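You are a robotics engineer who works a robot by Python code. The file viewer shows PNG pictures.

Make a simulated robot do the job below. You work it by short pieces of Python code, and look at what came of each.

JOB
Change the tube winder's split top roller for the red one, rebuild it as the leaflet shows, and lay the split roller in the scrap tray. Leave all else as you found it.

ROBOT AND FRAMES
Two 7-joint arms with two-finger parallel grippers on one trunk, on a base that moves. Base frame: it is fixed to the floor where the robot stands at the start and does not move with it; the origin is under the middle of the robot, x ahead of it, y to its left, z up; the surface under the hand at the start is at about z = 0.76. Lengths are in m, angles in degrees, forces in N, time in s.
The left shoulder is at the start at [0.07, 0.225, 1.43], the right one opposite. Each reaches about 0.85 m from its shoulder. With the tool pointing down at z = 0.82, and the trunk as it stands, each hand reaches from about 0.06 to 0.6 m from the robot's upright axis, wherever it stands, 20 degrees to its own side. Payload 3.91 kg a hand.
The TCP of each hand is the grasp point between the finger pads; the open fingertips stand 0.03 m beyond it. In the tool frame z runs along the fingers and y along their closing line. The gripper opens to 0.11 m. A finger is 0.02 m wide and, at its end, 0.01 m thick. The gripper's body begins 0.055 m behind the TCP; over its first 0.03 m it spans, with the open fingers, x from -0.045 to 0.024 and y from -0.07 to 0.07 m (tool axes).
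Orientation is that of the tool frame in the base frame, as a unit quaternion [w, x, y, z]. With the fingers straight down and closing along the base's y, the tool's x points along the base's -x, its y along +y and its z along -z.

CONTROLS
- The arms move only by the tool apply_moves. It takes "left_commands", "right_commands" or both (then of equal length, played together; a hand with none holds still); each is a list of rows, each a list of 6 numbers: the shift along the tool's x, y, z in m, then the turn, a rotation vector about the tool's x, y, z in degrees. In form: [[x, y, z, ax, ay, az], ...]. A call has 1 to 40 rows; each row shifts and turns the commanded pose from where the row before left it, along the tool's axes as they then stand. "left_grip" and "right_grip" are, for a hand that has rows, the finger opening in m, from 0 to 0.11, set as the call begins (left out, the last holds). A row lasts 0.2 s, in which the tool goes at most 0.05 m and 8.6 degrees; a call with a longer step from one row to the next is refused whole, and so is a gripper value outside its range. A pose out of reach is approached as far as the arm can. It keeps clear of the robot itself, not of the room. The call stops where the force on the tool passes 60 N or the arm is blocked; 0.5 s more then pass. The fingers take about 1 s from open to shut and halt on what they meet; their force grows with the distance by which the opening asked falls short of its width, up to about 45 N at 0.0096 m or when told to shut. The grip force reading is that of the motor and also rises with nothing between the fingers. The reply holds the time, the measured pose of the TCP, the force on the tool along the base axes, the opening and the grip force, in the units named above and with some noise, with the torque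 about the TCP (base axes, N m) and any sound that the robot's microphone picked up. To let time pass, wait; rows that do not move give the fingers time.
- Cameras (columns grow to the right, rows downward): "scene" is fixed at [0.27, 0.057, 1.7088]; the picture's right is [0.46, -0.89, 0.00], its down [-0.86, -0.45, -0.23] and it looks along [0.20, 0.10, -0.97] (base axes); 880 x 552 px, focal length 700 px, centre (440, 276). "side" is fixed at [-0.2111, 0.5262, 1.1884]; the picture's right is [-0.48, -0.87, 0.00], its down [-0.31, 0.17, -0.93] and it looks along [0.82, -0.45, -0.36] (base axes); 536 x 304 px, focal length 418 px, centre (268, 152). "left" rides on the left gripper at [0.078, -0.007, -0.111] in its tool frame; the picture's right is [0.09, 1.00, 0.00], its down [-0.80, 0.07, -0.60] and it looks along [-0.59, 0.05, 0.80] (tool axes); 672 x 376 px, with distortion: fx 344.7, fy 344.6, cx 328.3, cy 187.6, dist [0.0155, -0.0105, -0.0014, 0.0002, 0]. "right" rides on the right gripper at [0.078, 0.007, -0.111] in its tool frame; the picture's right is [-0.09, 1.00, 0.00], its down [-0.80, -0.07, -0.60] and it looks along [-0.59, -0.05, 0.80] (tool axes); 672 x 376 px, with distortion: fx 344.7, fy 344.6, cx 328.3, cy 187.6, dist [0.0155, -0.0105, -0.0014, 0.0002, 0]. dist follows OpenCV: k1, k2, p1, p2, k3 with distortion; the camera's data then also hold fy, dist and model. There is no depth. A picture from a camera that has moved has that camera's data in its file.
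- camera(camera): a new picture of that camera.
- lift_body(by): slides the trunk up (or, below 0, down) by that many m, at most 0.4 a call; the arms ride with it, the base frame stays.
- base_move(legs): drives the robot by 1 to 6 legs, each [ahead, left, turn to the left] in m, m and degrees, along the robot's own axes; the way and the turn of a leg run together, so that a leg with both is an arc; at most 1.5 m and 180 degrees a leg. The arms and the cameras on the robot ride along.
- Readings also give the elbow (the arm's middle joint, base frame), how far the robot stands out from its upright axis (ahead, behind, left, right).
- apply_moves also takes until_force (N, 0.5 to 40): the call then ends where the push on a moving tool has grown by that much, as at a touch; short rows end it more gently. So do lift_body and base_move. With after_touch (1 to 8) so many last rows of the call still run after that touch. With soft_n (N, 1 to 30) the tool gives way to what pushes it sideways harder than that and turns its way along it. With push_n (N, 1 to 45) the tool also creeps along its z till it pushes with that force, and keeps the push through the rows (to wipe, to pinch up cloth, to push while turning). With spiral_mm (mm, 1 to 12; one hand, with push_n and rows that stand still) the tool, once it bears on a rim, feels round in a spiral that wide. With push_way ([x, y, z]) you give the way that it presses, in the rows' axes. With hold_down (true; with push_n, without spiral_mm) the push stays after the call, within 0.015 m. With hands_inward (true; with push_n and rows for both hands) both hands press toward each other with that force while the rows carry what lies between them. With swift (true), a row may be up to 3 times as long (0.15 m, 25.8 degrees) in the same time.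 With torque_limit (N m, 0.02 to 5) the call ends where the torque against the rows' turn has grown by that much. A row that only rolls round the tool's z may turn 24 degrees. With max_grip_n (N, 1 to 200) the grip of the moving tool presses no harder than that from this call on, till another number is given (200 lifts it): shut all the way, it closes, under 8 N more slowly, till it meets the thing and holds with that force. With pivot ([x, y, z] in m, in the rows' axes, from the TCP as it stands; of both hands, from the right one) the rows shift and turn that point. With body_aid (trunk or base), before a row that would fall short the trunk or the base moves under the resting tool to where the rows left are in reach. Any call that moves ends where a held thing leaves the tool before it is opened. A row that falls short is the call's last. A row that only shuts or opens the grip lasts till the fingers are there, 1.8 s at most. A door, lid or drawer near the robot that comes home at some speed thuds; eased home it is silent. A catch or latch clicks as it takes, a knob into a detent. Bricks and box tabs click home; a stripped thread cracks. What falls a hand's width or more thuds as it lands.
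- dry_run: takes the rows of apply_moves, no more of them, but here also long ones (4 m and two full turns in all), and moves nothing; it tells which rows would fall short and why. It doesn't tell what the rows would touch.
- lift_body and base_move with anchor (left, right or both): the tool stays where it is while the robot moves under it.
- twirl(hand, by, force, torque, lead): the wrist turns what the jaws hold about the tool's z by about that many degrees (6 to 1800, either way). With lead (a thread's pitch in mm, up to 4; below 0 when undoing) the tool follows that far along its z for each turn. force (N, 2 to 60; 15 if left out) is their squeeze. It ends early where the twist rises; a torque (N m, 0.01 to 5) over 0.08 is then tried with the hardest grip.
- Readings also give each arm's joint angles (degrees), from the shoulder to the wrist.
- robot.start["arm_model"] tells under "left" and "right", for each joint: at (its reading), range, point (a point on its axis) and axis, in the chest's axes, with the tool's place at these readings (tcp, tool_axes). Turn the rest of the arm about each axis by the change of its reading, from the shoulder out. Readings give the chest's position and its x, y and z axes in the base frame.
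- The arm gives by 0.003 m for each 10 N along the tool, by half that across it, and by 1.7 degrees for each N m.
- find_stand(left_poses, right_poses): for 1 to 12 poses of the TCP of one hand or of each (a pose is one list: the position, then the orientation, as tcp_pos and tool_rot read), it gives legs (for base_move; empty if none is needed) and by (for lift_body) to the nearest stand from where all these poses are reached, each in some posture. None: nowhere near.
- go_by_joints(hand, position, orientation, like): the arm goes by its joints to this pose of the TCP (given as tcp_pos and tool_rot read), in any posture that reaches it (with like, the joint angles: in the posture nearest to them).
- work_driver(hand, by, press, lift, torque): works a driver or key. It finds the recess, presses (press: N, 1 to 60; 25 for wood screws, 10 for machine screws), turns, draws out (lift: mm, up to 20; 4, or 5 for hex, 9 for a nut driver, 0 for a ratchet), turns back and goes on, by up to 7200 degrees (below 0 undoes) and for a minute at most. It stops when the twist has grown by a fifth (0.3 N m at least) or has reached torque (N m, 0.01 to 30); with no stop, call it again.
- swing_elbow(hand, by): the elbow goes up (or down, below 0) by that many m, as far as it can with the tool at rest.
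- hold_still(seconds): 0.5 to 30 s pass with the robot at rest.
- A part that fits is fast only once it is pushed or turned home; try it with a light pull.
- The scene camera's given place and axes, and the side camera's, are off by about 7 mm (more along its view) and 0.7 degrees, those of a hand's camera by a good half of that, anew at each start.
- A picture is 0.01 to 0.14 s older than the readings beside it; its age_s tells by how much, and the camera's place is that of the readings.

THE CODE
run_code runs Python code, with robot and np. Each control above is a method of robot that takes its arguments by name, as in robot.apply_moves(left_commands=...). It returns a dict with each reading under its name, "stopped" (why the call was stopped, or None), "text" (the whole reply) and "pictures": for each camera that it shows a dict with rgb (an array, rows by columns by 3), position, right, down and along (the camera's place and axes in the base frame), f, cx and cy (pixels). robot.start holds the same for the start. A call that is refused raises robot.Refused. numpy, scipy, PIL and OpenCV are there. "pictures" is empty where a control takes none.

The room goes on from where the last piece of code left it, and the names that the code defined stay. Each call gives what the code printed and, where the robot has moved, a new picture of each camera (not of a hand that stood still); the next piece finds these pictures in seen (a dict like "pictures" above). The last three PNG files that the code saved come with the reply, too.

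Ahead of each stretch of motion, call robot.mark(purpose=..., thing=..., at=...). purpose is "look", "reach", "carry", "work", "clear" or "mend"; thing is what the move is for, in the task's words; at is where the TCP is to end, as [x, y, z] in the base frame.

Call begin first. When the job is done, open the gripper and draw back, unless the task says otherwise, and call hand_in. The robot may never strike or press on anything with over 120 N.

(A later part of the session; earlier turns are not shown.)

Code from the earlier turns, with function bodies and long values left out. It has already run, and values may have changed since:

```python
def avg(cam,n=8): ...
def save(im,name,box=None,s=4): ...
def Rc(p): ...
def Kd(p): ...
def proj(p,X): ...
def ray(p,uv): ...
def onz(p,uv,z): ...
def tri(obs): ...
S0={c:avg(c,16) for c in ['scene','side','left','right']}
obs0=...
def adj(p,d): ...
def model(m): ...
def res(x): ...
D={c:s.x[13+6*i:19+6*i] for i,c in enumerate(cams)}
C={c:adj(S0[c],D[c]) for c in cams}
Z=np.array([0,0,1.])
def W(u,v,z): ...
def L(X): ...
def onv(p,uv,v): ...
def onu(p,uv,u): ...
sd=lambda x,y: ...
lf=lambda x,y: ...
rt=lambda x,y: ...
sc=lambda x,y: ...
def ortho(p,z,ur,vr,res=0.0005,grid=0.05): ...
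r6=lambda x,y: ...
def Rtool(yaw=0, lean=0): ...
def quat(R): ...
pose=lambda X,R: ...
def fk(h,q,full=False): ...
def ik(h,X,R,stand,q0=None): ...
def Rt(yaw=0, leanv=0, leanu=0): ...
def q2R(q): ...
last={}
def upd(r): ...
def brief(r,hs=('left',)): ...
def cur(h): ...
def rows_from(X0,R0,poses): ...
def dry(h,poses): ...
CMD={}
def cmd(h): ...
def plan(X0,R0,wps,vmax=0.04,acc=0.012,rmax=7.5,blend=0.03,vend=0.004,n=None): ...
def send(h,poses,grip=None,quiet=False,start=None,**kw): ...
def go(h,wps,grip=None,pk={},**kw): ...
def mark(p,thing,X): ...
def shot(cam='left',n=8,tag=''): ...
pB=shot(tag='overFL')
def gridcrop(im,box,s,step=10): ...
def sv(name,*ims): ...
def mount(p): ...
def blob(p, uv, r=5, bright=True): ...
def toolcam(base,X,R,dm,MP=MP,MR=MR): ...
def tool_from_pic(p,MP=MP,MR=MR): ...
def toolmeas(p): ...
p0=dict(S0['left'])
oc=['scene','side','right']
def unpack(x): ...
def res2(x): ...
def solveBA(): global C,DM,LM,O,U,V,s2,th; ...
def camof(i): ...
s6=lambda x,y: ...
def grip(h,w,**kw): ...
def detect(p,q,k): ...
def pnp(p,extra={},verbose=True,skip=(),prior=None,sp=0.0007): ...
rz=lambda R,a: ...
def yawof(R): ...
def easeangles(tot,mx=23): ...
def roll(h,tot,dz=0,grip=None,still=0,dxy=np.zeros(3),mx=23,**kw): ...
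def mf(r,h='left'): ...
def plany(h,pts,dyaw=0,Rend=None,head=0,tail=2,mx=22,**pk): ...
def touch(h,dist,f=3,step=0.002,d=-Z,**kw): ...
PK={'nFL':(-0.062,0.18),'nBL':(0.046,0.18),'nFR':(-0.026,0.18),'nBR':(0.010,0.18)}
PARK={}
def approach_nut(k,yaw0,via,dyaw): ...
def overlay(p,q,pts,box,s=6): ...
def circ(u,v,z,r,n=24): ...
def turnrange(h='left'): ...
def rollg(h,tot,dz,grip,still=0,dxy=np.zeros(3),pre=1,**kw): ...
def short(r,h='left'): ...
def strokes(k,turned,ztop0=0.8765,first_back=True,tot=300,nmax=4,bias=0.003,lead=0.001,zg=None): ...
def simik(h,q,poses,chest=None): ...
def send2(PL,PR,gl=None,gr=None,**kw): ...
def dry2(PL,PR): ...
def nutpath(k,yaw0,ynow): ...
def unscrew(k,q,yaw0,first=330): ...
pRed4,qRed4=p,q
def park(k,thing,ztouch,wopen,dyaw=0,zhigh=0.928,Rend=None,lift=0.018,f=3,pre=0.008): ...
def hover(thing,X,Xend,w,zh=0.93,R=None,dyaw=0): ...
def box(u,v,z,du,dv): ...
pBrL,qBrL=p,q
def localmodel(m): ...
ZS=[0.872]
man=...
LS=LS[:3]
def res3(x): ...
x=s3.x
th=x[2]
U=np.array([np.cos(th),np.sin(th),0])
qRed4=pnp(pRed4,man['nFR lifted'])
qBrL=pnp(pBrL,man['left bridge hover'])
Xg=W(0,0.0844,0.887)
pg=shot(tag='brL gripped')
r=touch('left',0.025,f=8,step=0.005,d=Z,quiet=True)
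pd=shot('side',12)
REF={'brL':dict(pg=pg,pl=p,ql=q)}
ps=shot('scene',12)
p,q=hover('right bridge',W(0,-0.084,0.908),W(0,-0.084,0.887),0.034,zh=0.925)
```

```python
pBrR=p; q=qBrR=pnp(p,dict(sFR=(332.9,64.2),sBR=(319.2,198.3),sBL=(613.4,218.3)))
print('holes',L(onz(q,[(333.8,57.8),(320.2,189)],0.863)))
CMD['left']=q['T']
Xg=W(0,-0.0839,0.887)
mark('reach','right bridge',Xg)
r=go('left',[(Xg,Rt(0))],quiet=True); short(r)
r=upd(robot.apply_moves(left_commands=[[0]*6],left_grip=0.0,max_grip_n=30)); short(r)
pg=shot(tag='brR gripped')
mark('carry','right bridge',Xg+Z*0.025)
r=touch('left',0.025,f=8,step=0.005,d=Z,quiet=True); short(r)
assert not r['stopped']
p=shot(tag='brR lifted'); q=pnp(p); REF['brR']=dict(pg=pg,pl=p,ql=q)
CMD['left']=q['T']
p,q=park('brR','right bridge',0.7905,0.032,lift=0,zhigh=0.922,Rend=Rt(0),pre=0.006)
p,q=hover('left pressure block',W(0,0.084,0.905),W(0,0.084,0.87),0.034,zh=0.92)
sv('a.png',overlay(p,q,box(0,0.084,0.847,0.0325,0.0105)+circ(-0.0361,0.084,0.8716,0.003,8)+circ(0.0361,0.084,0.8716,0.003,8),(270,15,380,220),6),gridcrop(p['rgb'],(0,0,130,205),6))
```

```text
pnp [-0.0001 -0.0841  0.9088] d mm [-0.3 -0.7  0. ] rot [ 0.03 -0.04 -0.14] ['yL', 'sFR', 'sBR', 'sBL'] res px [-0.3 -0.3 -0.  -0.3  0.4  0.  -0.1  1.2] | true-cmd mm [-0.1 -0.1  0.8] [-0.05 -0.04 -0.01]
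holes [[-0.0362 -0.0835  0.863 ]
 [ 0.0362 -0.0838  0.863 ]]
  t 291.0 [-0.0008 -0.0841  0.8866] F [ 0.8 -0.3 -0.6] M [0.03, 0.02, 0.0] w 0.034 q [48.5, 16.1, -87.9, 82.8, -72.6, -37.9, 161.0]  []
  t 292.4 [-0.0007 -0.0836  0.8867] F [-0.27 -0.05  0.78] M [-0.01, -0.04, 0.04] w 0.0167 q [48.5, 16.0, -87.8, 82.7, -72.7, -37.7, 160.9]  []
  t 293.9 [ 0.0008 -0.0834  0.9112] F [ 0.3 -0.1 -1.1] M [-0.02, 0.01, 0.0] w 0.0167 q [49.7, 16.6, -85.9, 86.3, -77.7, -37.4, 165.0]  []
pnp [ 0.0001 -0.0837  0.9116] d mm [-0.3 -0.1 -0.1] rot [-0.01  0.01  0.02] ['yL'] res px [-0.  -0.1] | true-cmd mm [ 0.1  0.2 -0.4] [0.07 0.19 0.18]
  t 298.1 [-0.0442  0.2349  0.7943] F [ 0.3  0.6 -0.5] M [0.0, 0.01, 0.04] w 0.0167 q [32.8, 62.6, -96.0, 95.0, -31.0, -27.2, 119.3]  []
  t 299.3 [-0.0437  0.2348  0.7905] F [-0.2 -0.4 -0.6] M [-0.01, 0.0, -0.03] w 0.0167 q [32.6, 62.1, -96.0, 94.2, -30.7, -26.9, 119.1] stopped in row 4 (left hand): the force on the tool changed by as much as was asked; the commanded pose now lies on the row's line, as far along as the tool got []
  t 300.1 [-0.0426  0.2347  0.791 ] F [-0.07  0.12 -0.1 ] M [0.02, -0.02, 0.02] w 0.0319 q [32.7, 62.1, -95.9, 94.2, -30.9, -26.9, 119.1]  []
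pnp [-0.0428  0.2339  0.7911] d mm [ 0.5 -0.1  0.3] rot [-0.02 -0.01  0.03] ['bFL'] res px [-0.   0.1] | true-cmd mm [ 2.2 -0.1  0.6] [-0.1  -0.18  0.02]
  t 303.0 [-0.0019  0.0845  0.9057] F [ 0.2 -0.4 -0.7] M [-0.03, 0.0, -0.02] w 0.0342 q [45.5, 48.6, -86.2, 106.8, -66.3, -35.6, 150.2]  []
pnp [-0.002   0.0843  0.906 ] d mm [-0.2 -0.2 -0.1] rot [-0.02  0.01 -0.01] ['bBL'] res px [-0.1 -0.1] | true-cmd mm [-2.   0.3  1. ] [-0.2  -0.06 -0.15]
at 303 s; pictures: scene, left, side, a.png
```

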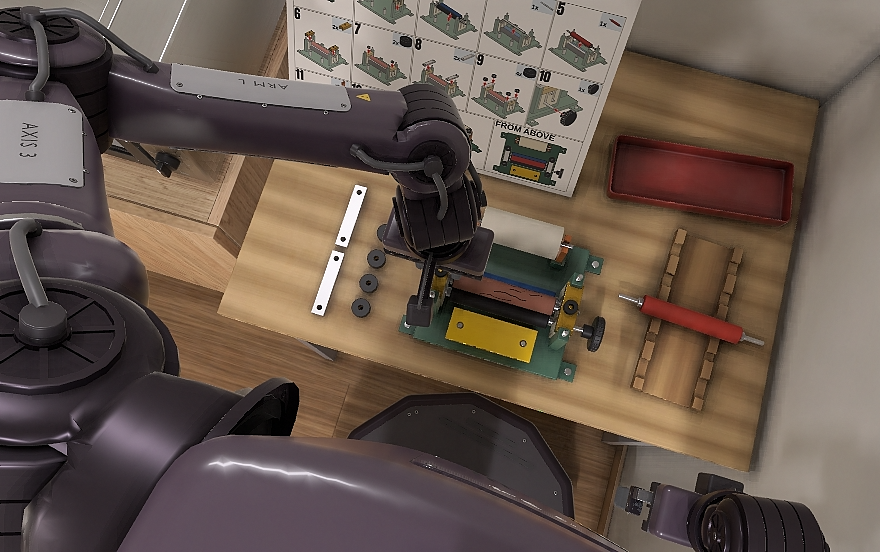

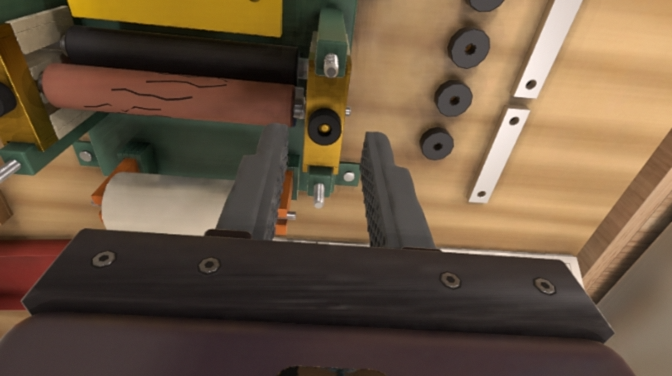

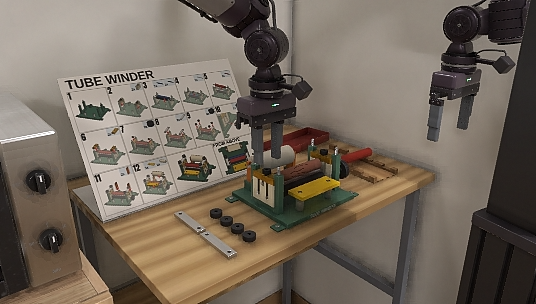

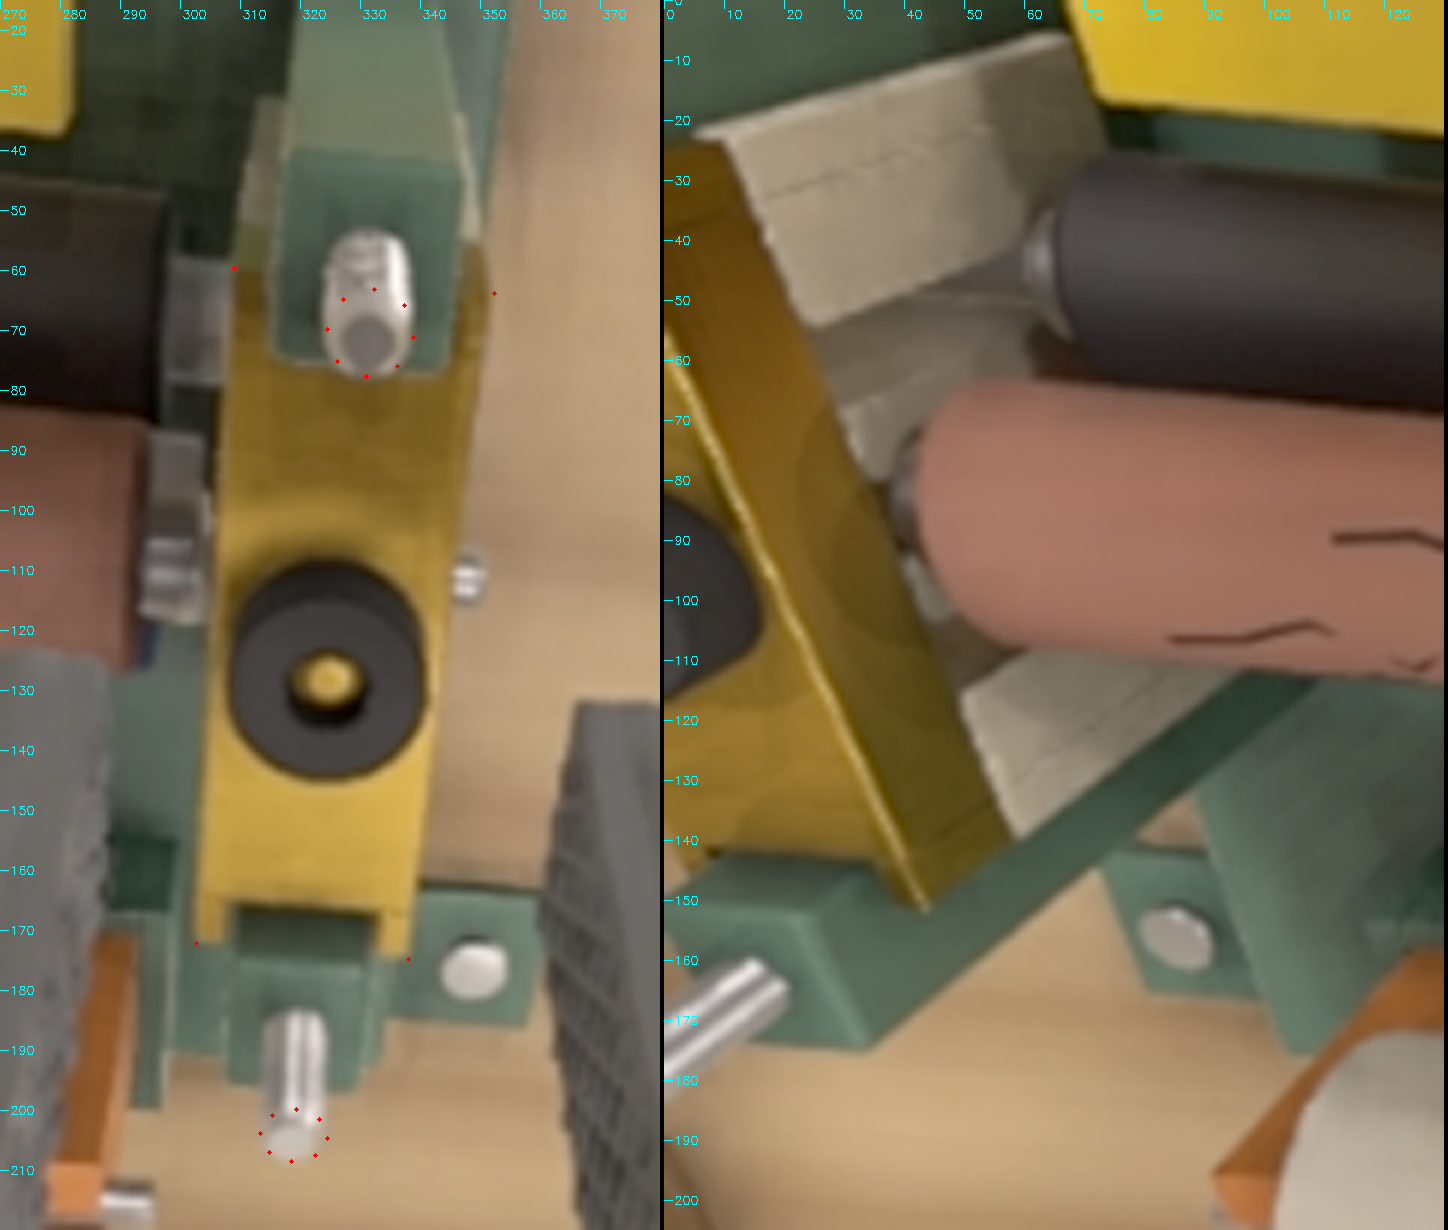

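```python
pGL=p; q=qGL=pnp(p,dict(sFL=(331.2,71.8),sBL=(318.4,204.9),bBR=(85.4,156.3)))
def cyl_from_edges(q,uv1,uv2,u0=0):
    # roller along v at u=u0: two silhouette rays -> z and radius
    c=L(q['position']); out=[]
    a=[np.arctan2(r@U,-r[2]) for r in ray(q,[uv1,uv2])]; m=np.mean(a); hw=abs(a[1]-a[0])/2
    dist=(u0-c[0])/np.sin(m); return c[2]-dist*np.cos(m),dist*np.sin(hw),np.degrees(m)
print(cyl_from_edges(q,(280,84.2),(280,126.3)),cyl_from_edges(qBrR,(370,86),(370,127.7)),cyl_from_edges(q,(100,65.7),(100,111.3)))
for a,b in[((303,172),(575.7,187.2)),((337.8,174.5),(606.5,186.5)),((323.7,130.3),(630.3,148.6)),((307.5,195.5),(578.3,209.5)),((315,74.5),(653,98.5))]:
    X,e=tri([(qGL,np.array(a)),(qBrR,np.array(b))]); print(L(X),e)
print('notch',L(onz(q,[(307.3,165.3),(333.3,166.8),(303,172),(337.8,174.5),(309.3,59),(351.3,62)],0.847)))
print('posts',L(onz(q,[(309.2,174.2),(331.8,175.5),(307.5,195.5),(329.7,197),(315,74.5),(344.3,77.3),(317.5,39.5),(347,42)],0.856)))
print('buffer',L(onz(q,[(307.5,129.5),(340.7,131),(323.7,130.3)],0.855)))
```

```text
pnp [-0.0025  0.0844  0.9059] d mm [-0.6 -0.1 -0.2] rot [-0.01 -0.08  0.04] ['bBL', 'sFL', 'sBL', 'bBR'] res px [-0.3  0.1  0.  -0.2  0.1  0.   0.1  0.2] | true-cmd mm [-2.5  0.4  0.9] [-0.2  -0.15 -0.11]
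(np.float64(0.8277433805711844), np.float64(0.011801341212858488), np.float64(23.514209030884963)) (np.float64(0.8268698694579051), np.float64(0.011908878825289668), np.float64(22.448980910147103)) (np.float64(0.8269657822625485), np.float64(0.012439969482634566), np.float64(23.428392234363386))
[0.0318 0.0739 0.8475] [array([-0. ,  0.1]), array([ 0. , -0.1])]
[0.0316 0.0946 0.846 ] [array([ 0.1, -1.4]), array([-0.1,  1.3])]
[-0.0003  0.0836  0.8545] [array([ 0. , -0.3]), array([-0. ,  0.2])]
[0.0435 0.0775 0.8546] [array([-0. ,  0.1]), array([ 0. , -0.1])]
[-0.0287  0.0771  0.8549] [array([-0. ,  0.1]), array([ 0., -0.])]
notch [[ 0.0271  0.0761  0.847 ]
 [ 0.0267  0.0914  0.847 ]
 [ 0.032   0.0739  0.847 ]
 [ 0.0319  0.0946  0.847 ]
 [-0.0333  0.0738  0.847 ]
 [-0.0337  0.094   0.847 ]]
posts [[ 0.0271  0.0777  0.856 ]
 [ 0.0268  0.0904  0.856 ]
 [ 0.0424  0.0776  0.856 ]
 [ 0.0423  0.0907  0.856 ]
 [-0.0291  0.0771  0.856 ]
 [-0.0291  0.0909  0.856 ]
 [-0.0445  0.0772  0.856 ]
 [-0.0446  0.0902  0.856 ]]
buffer [[-0.      0.0752  0.855 ]
 [-0.0008  0.0924  0.855 ]
 [-0.0004  0.0836  0.855 ]]
at 303 s; pictures: none, as the robot has not moved
```

```python
def takeblock(k,thing,q,v):
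    CMD['left']=q['T']; Xg=W(-0.0003,v,0.8705)
    mark('reach',thing,Xg)
    r=go('left',[(Xg+Z*0.012,Rt(0),0.008),(Xg,Rt(0))],0.030,quiet=True); short(r)
    r=upd(robot.apply_moves(left_commands=[[0]*6],left_grip=0.0,max_grip_n=30)); short(r)
    pg=shot(tag=k+' gripped'); qg=pnp(pg)
    assert 0.018<r['left_grip_width']<0.023
    mark('carry',thing,Xg+Z*0.05)
    r=touch('left',0.028,f=8,step=0.005,d=Z,quiet=True); short(r)
    p=shot(tag=k+' lifted'); q=pnp(p); REF[k]=dict(pg=pg,qg=qg,pl=p,ql=q)
    return r,pg,p,q
r,pg,p,q=takeblock('gL','left pressure block with its buffer',qGL,0.0841)
sv('a.png',gridcrop(pg['rgb'],(270,20,380,250),5),gridcrop(p['rgb'],(270,20,380,250),5))
pd=shot('side',16); sv('b.png',gridcrop(pd['rgb'],(240,140,300,205),14))
```

```text
t 304.1 [-0.      0.0839  0.8709] F [-0.9 -0.5 -0.4] M [0.02, 0.01, -0.01] w 0.0298 q [43.9, 46.1, -89.1, 100.4, -59.5, -35.5, 144.6]  []
  t 305.2 [-0.0001  0.0842  0.8709] F [-0.04 -0.16  1.19] M [0.04, -0.01, 0.03] w 0.0209 q [43.8, 46.2, -89.0, 100.5, -59.4, -35.8, 144.5]  []
pnp [-0.0001  0.0843  0.8712] d mm [0. 0. 0.] rot [0. 0. 0.] [] res px [] | true-cmd mm [0.2 0.2 0.7] [-0.15 -0.19 -0.16]
  t 306.8 [0.0011 0.0845 0.8985] F [ 0.   0.4 -1.6] M [0.01, 0.0, 0.0] w 0.0208 q [45.4, 48.0, -86.9, 105.3, -64.9, -35.5, 148.9]  []
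pnp [0.0003 0.0841 0.8994] d mm [-0.7 -0.3 -0.2] rot [-0.01  0.05 -0.08] ['bBR'] res px [-0.1 -0.2] | true-cmd mm [ 0.6 -0.   0.9] [-0.19 -0.17 -0.31]
at 307 s; pictures: scene, left, side, a.png, b.png
```

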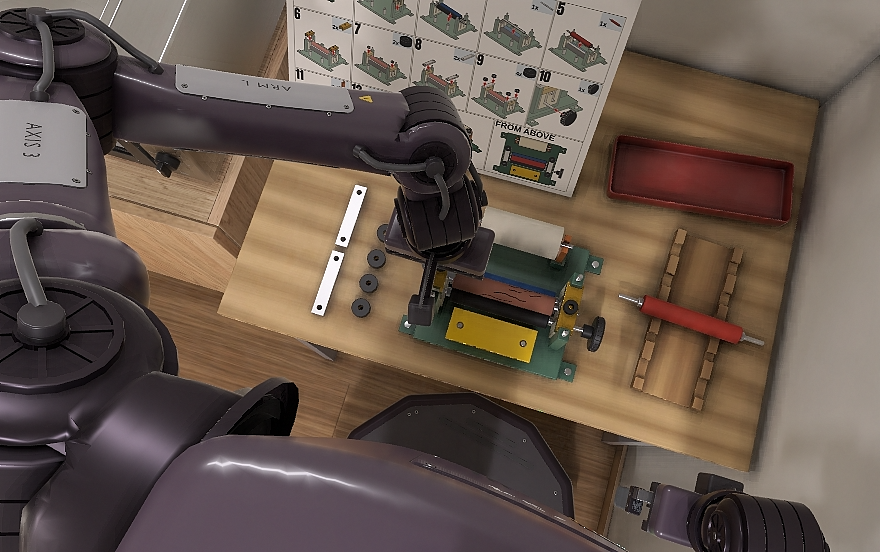

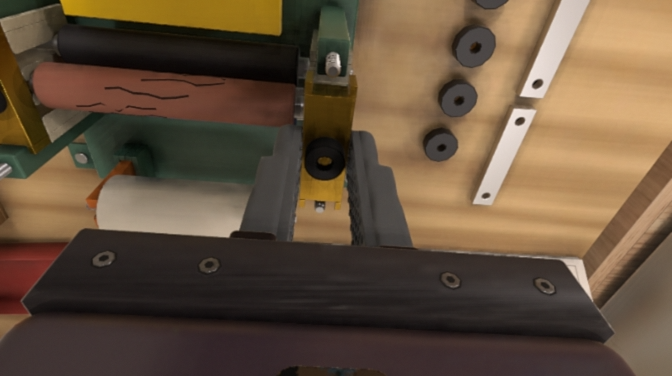

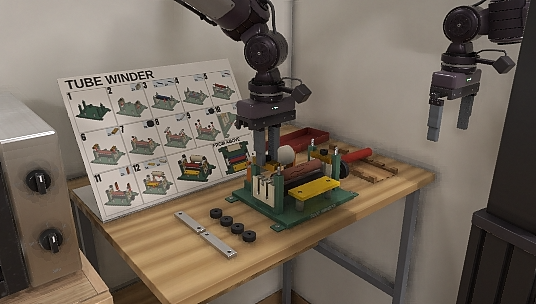

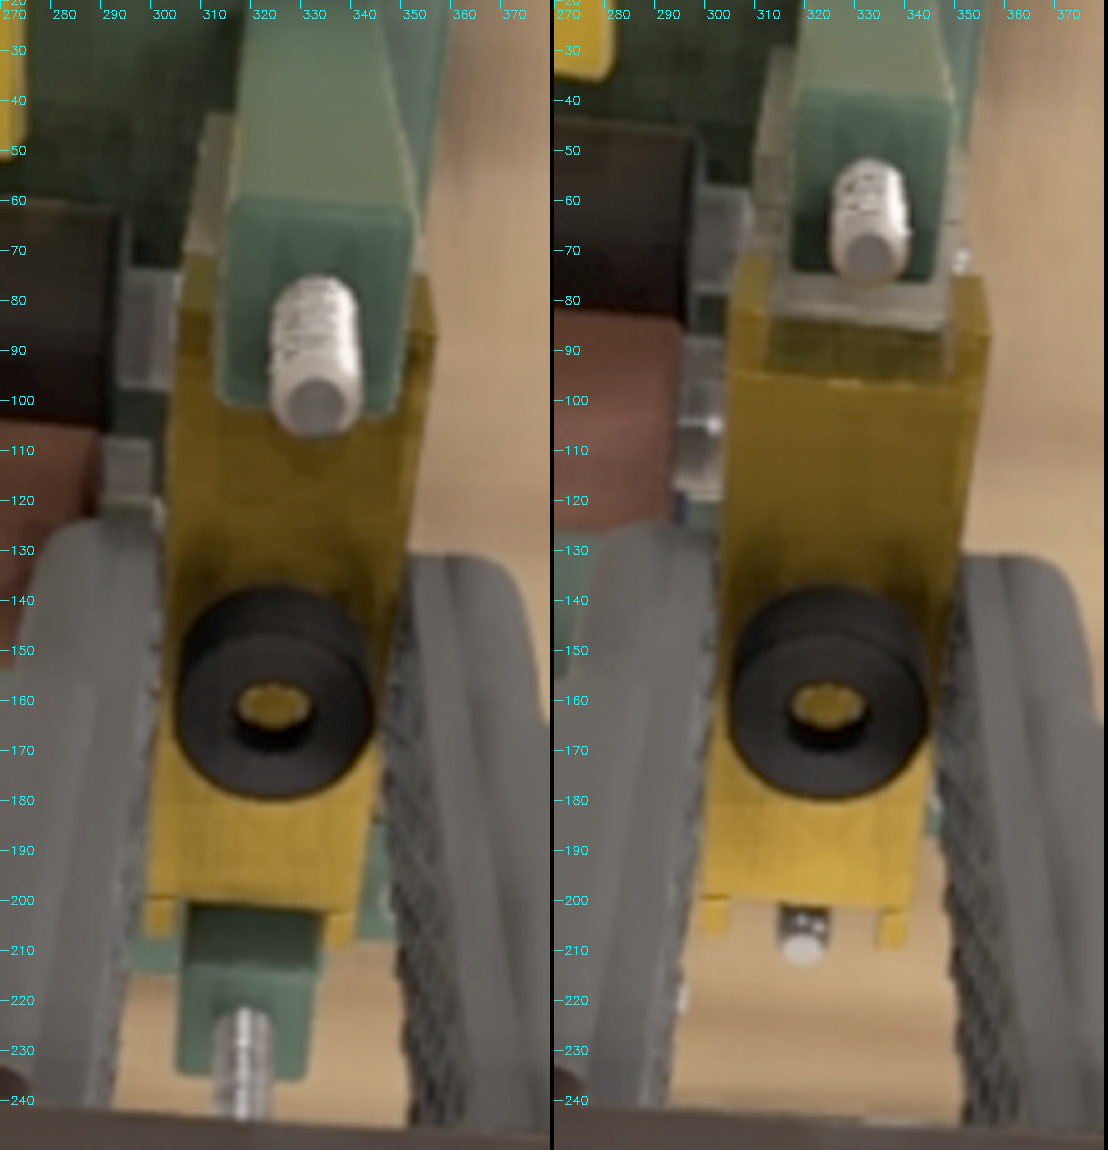

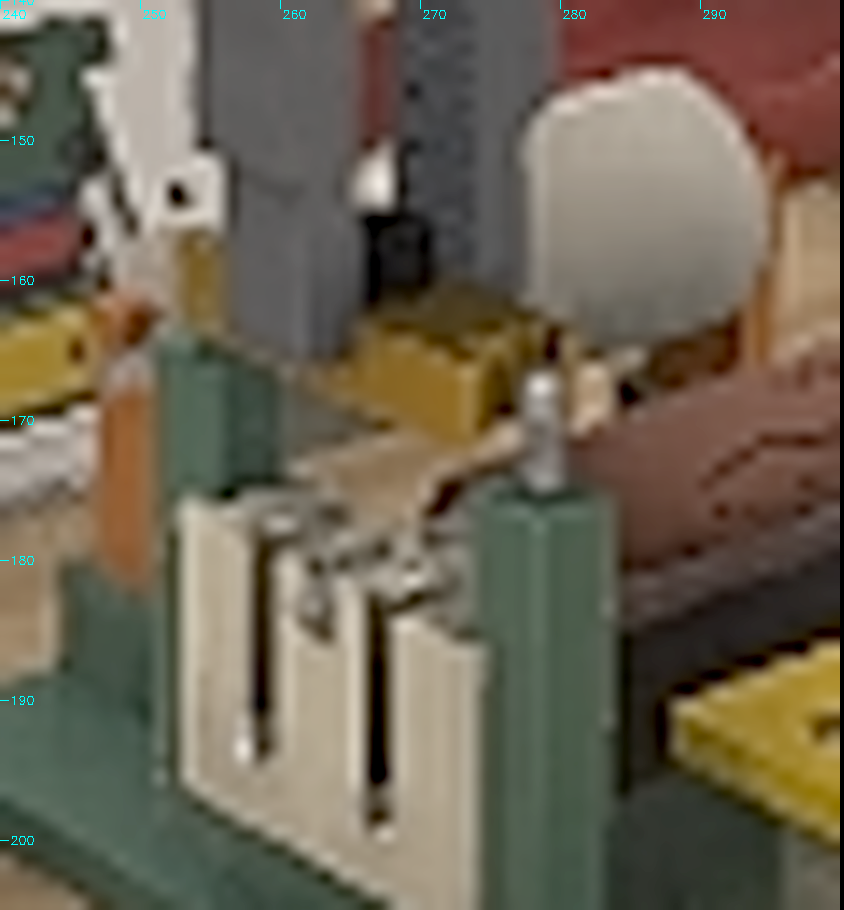

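```python
PK.update(gL=(0.05,0.28),gR=(-0.035,0.28))
CMD['left']=q['T']
p,q=park('gL','left pressure block with its buffer',0.799,0.034,lift=0.013,zhigh=0.922,Rend=Rt(0),pre=0.007)
sv('b.png',gridcrop(PARK['gL']['p0']['rgb'],(280,60,370,220),5),gridcrop(p['rgb'],(280,60,370,220),5))
p,q=hover('right pressure block with its buffer',W(0,-0.084,0.905),W(0,-0.084,0.87),0.034,zh=0.922)
sv('a.png',overlay(p,q,box(0,-0.084,0.847,0.0325,0.0103)+circ(-0.0361,-0.084,0.8716,0.003,8)+circ(0.0361,-0.084,0.8716,0.003,8),(280,15,380,220),5),gridcrop(p['rgb'],(540,20,672,230),5))
```

```text
t 310.3 [0.0491 0.2803 0.8049] F [-0.7 -0.6 -1.2] M [-0.03, -0.01, 0.01] w 0.0208 q [37.4, 61.1, -88.8, 81.5, -40.6, -16.3, 113.8]  []
  t 312.0 [0.0494 0.2809 0.7988] F [-0.8  0.3 -0.2] M [-0.04, -0.02, 0.01] w 0.0208 q [37.0, 60.2, -88.8, 80.0, -39.9, -15.9, 113.2] stopped in row 6 (left hand): the force on the tool changed by as much as was asked; the commanded pose now lies on the row's line, as far along as the tool got []
  t 312.9 [0.0502 0.2811 0.7982] F [-0.42  0.08 -0.07] M [0.0, 0.05, 0.0] w 0.0343 q [37.0, 60.1, -88.8, 79.9, -40.0, -15.8, 113.2]  []
pnp [0.0498 0.281  0.7985] d mm [0. 0. 0.] rot [0. 0. 0.] [] res px [] | true-cmd mm [-0.2  1.  -0.3] [-0.01  0.13  0.19]
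  t 317.5 [ 0.001  -0.0855  0.9038] F [-1.   0.4  0.4] M [-0.05, -0.01, 0.01] w 0.0343 q [48.6, 16.2, -85.4, 84.9, -76.9, -38.3, 163.6]  []
pnp [-0.0002 -0.0854  0.9042] d mm [-0.5 -0.1 -0.2] rot [-0.02  0.01  0.03] ['yL'] res px [-0.  -0.1] | true-cmd mm [-0.2 -1.4 -0.8] [0.11 0.25 0.18]
at 318 s; pictures: scene, left, side, b.png, a.png
```

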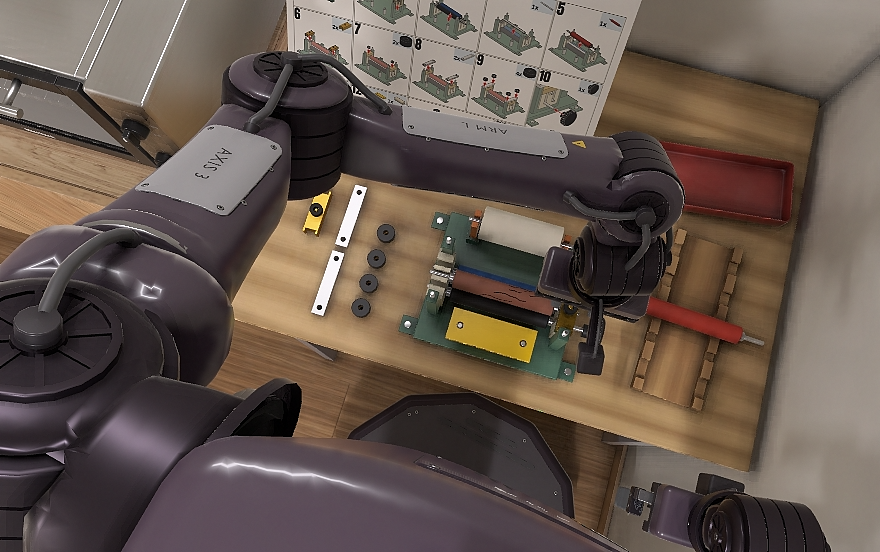

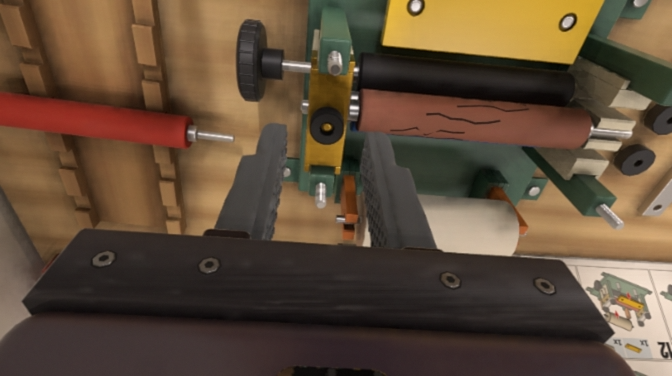

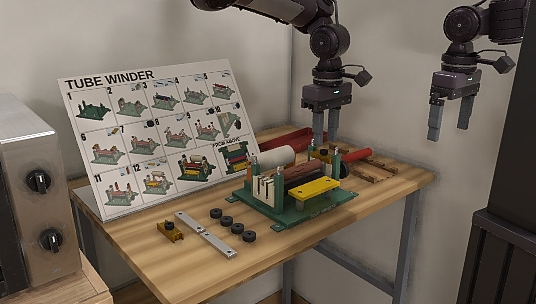

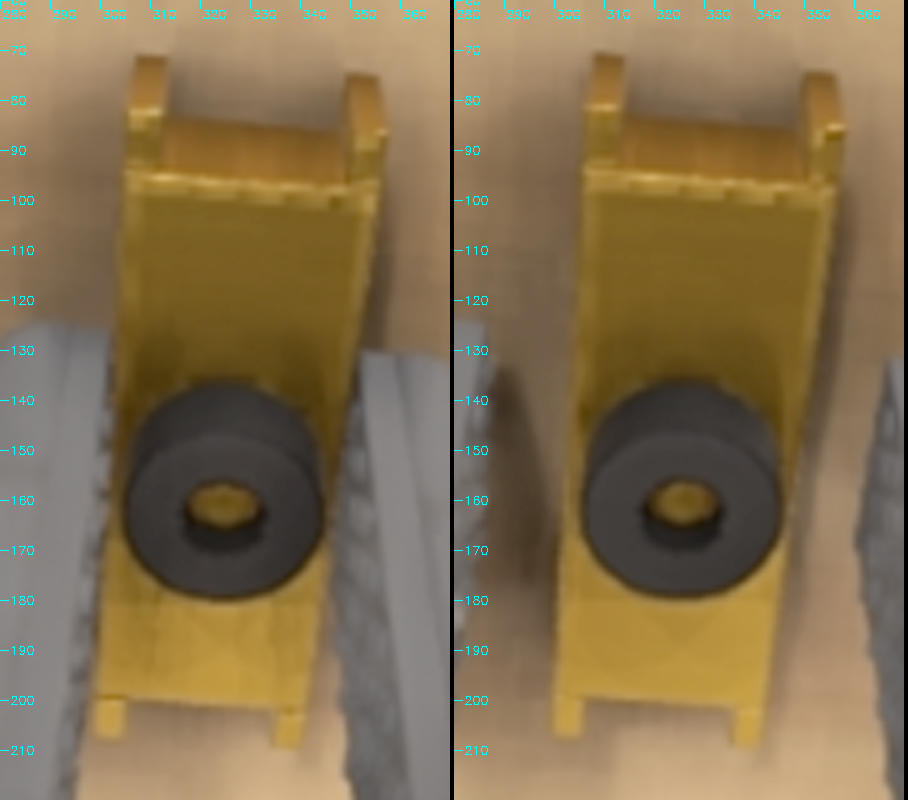

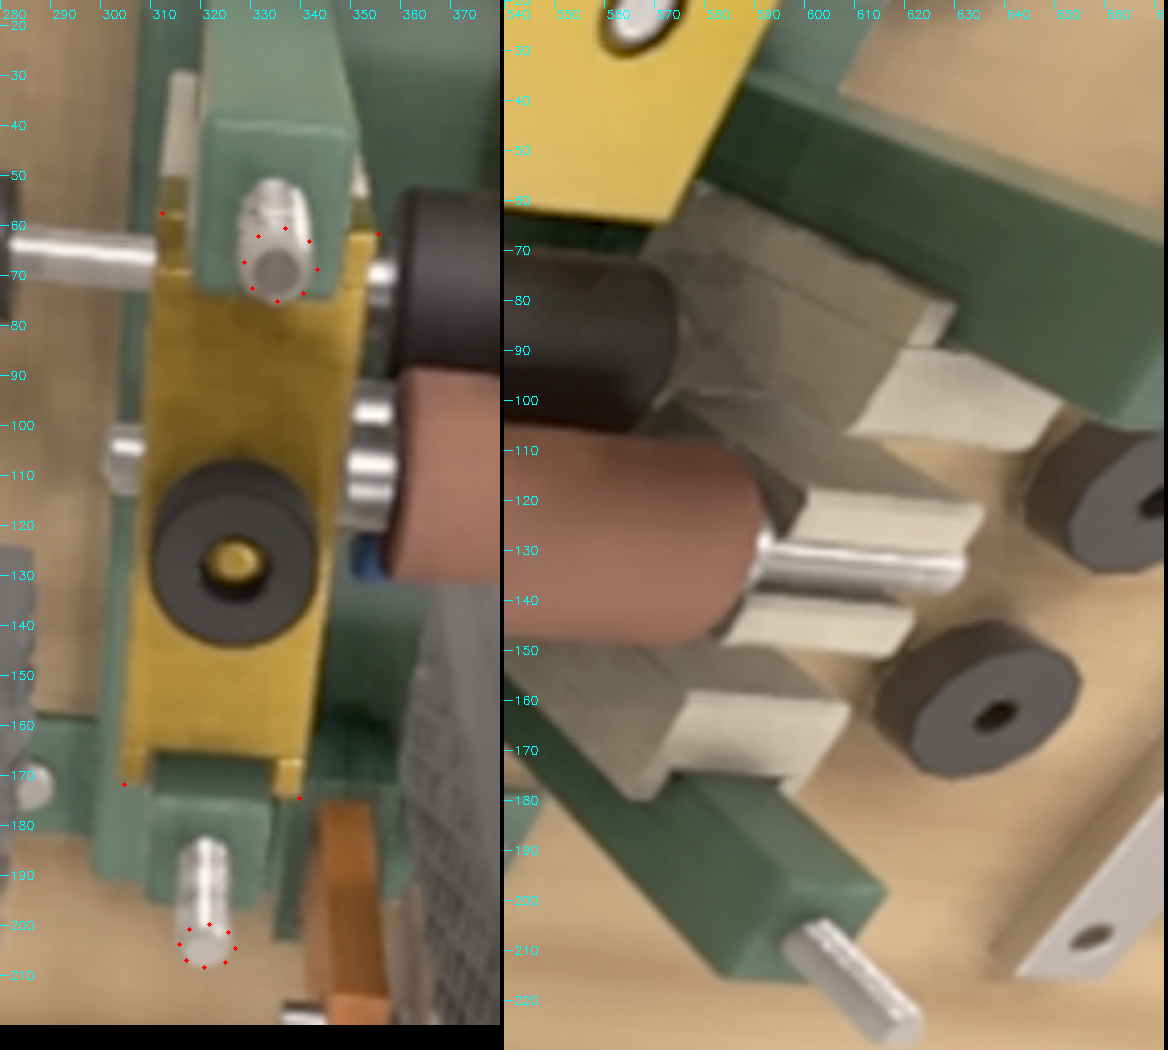

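```python
pGR=p; q=qGR=pnp(p,dict(sFR=(335.3,69.3),sBR=(320.7,204.6),sBL=(619.7,224.8)))
print('notch',L(onz(q,[(309.7,165),(335.3,166.7),(304.8,172),(339.8,174.4),(312,57.5),(355,62)],0.847)))
print('posts',L(onz(q,[(310.8,174),(334,175),(309,195.5),(332.5,196.5),(318.8,73),(347,75),(321,38.5),(351,40)],0.855)))
print('cream top',L(onz(q,[(600.5,117.7),(635.7,121.5),(597.5,127),(633,130),(590,138),(622,141.8),(584,148),(617,151.3)],0.833)))
r,pg,p,q=takeblock('gR','right pressure block with its buffer',qGR,-0.0841)
assert not r['stopped']
CMD['left']=q['T']
p,q=park('gR','right pressure block with its buffer',0.7985,0.034,lift=0.013,zhigh=0.924,Rend=Rt(0),pre=0.006)
ps=shot('scene',16); pScOpen=ps
sv('a.png',gridcrop(ps['rgb'],(415,225,610,345),8))
sv('b.png',gridcrop(REF['gR']['pg']['rgb'],(280,40,370,245),5),gridcrop(p['rgb'],(280,40,370,245),5))
```

```text
pnp [-0.0005 -0.0852  0.9041] d mm [-0.8  0.1 -0.3] rot [-0.02 -0.04 -0.13] ['yL', 'sFR', 'sBR', 'sBL'] res px [-0.3 -0.3  0.1 -0.5  0.5  0.2 -0.2  0.7] | true-cmd mm [-0.5 -1.2 -0.9] [0.11 0.19 0.02]
notch [[ 0.0272 -0.0916  0.847 ]
 [ 0.027  -0.0768  0.847 ]
 [ 0.0323 -0.0942  0.847 ]
 [ 0.0321 -0.0736  0.847 ]
 [-0.0329 -0.0942  0.847 ]
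 [-0.0327 -0.0737  0.847 ]]
posts [[ 0.028  -0.0906  0.855 ]
 [ 0.0275 -0.0776  0.855 ]
 [ 0.0432 -0.0907  0.855 ]
 [ 0.0427 -0.077   0.855 ]
 [-0.0285 -0.0905  0.855 ]
 [-0.0287 -0.0774  0.855 ]
 [-0.0435 -0.0907  0.855 ]
 [-0.044  -0.0776  0.855 ]]
cream top [[-0.0104  0.0715  0.833 ]
 [-0.01    0.0931  0.833 ]
 [-0.0047  0.073   0.833 ]
 [-0.0047  0.0948  0.833 ]
 [ 0.0025  0.0726  0.833 ]
 [ 0.0032  0.093   0.833 ]
 [ 0.0093  0.0726  0.833 ]
 [ 0.0097  0.0938  0.833 ]]
  t 318.7 [-0.0009 -0.0839  0.871 ] F [-0.6  0.   0. ] M [0.0, 0.0, 0.0] w 0.0294 q [46.4, 15.6, -87.5, 80.3, -70.0, -39.2, 157.5]  []
  t 319.8 [ 0.0005 -0.0839  0.8709] F [-0.33  0.08  0.13] M [0.01, 0.02, 0.01] w 0.0204 q [47.1, 15.4, -88.4, 79.8, -69.8, -38.3, 157.9]  []
pnp [ 0.0001 -0.0837  0.8708] d mm [ 0.4 -0.2 -0.6] rot [-0.05 -0.04  0.03] ['yL', 'yR'] res px [-0.2 -0.2  0.1  0.2] | true-cmd mm [0.4 0.4 0.3] [0.14 0.01 0.18]
  t 321.5 [-0.0002 -0.0838  0.8983] F [ 0.2  0.4 -0.9] M [0.03, 0.03, -0.01] w 0.0204 q [48.4, 16.3, -86.0, 84.3, -75.7, -38.4, 162.7]  []
pnp [ 0.0003 -0.0832  0.8986] d mm [0.4 0.1 0.1] rot [ 0.01 -0.01 -0.03] ['yL'] res px [0.  0.1] | true-cmd mm [0.6 0.9 0.1] [0.22 0.09 0.2 ]
  t 326.4 [-0.0327  0.2793  0.8018] F [ 0.1  0.5 -1.6] M [0.01, 0.02, -0.02] w 0.0204 q [33.7, 67.8, -96.1, 94.1, -30.5, -21.9, 116.0]  []
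  t 327.8 [-0.0338  0.2799  0.7977] F [-0.3 -0.4 -0.9] M [0.02, 0.01, -0.02] w 0.0204 q [33.3, 67.1, -96.1, 93.0, -29.9, -21.6, 115.7] stopped in row 5 (left hand): the force on the tool changed by as much as was asked; the commanded pose now lies on the row's line, as far along as the tool got []
  t 328.5 [-0.0334  0.2783  0.7978] F [ 0.04  0.09 -0.3 ] M [0.03, 0.02, 0.0] w 0.0344 q [33.3, 67.1, -96.1, 93.1, -29.9, -21.6, 115.2]  []
pnp [-0.0346  0.2786  0.7985] d mm [0. 0. 0.] rot [0. 0. 0.] [] res px [] | true-cmd mm [ 0.4 -1.4  0.8] [-0.19  0.02 -0.4 ]
at 328 s; pictures: scene, left, side, a.png, b.png
```

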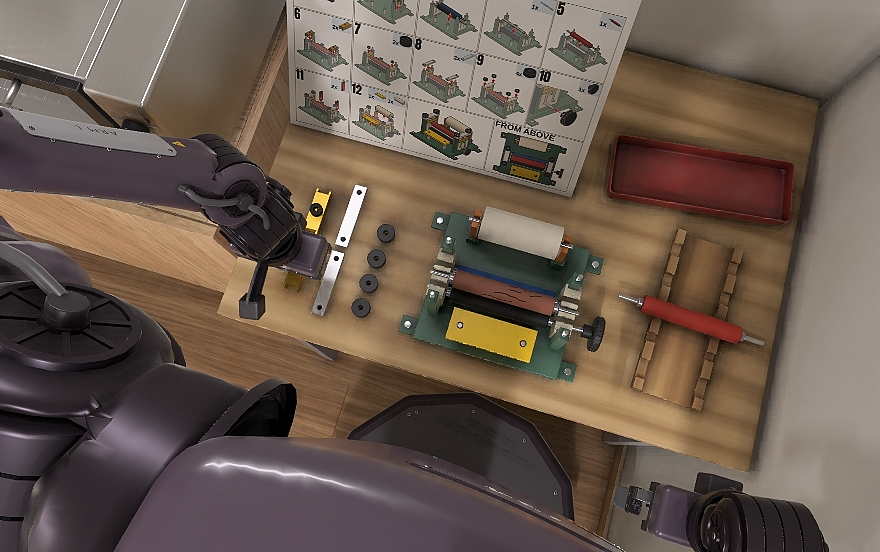

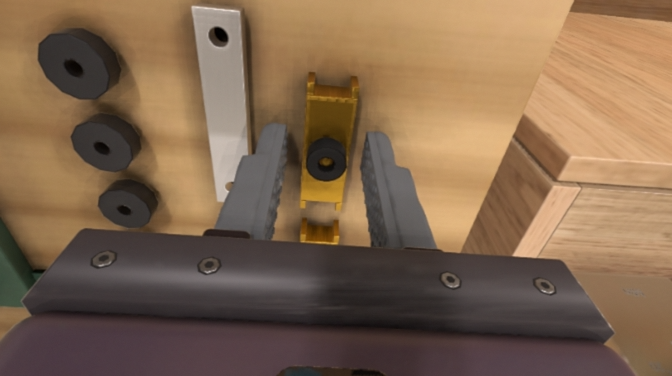

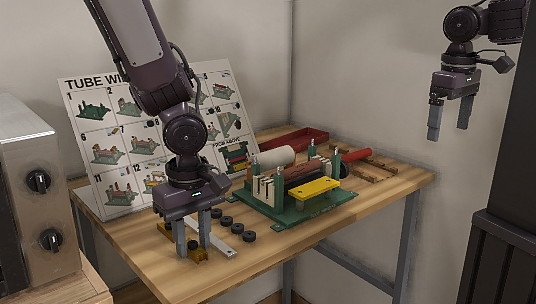

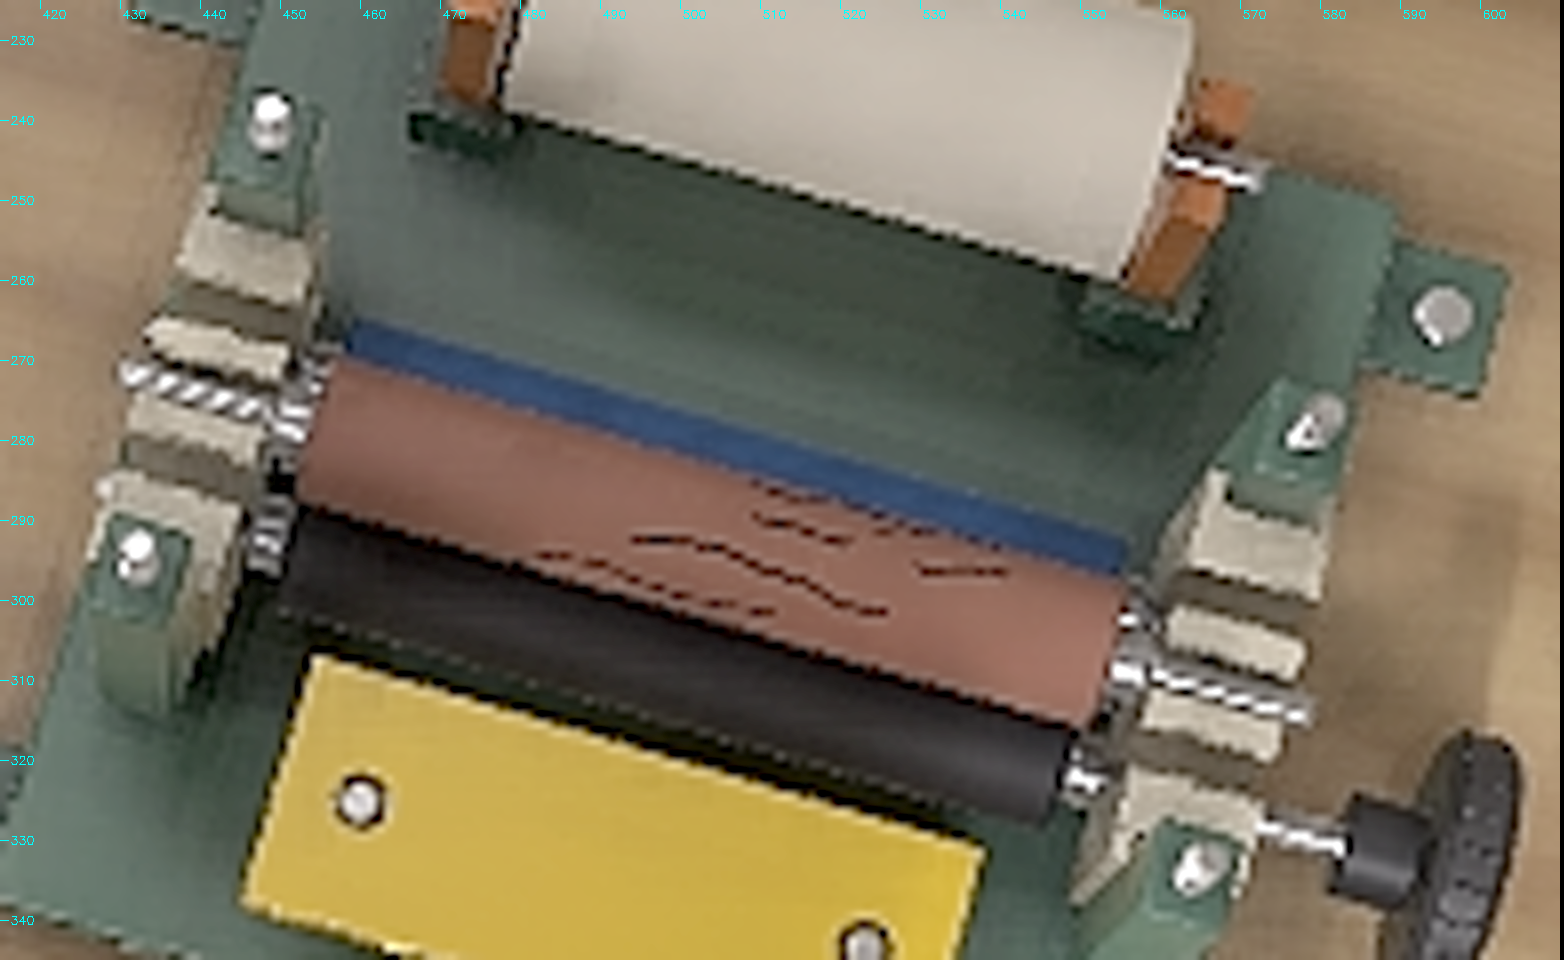

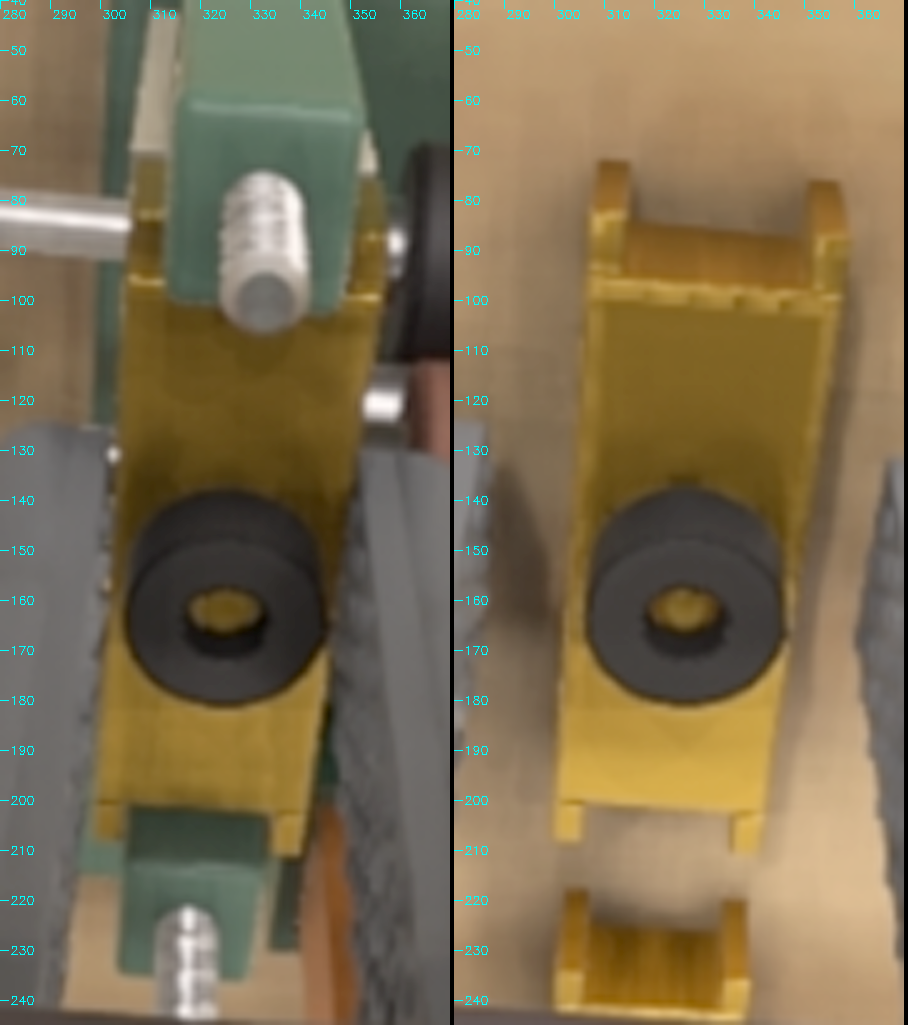

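```python
print(last['right_joint angles'],L(last['right_elbow']))
X0,R0=cmd('right')
def chain(h,segs):
    keep=CMD[h]; out=[]
    for f in segs:
        P=f(); out.append(P); CMD[h]=P[-1]
    CMD[h]=keep; return out
for yaw in(90,-90):
    segs=chain('right',[lambda:plany('right',[(W(-0.02,-0.02,0.935),0.04),W(0,0,0.895)],yaw,Rend=Rt(yaw),head=1,tail=1,mx=8),
        lambda:plany('right',[W(0,0,0.85)]),
        lambda:plany('right',[(W(0,0,0.94),0.025),W(-0.2,-0.235,0.94)]),
        lambda:plan(*cmd('right'),[(W(0.2,-0.225,0.92),Rt(yaw+6,20),0.08),(W(0.245,-0.225,0.82),Rt(yaw+6,20))])])
    qq=last['right_joint angles']
    for P in segs:
        o=simik('right',qq,P); qq=o[-1][0]
        print(yaw,len(P),qq.round(0),'elbow',L(o[-1][1][3]),'min v elbow',min(L(a[1][3])[1] for a in o).round(3),'min v j5',min(L(a[1][4])[1] for a in o).round(3))
    print(dry('right',segs[0]+segs[1][::2]+segs[2][::2]+[segs[2][-1]])[:300])
```

```text
[-50.4, 16.5, -13.5, 133.0, 1.5, -80.6, 8.9] [-0.5475 -0.2977  1.2098]
90 16 [  7.  -6. -45.  79. -29. -88. -27.] elbow [-0.2696 -0.2255  1.117 ] min v elbow -0.322 min v j5 -0.248
90 4 [ 10.  -5. -49.  70. -27. -80. -26.] elbow [-0.2555 -0.2321  1.1196] min v elbow -0.232 min v j5 -0.067
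90 16 [-46.  12.  -4. 131. -44. -82. -46.] elbow [-0.5346 -0.2836  1.1909] min v elbow -0.289 min v j5 -0.287
90 17 [ 43.  -5. -33.  18. -15. -37. -65.] elbow [-0.1125 -0.2654  1.2018] min v elbow -0.321 min v j5 -0.286
every row is in reach
-90 16 [  5.  -9. -54.  77.  37. -87.  96.] elbow [-0.281  -0.2032  1.1184] min v elbow -0.335 min v j5 -0.248
-90 4 [  3. -13. -48.  69.  33. -79.  96.] elbow [-0.2863 -0.1852  1.1216] min v elbow -0.2 min v j5 -0.008
-90 16 [-43.  19. -28. 130.  50. -82.  63.] elbow [-0.5248 -0.3135  1.1873] min v elbow -0.359 min v j5 -0.201
-90 17 [ 39. -13.   2.  19.  12. -39.  69.] elbow [-0.1193 -0.23    1.197 ] min v elbow -0.314 min v j5 -0.213
every row is in reach
at 328 s; pictures: scene, side
```

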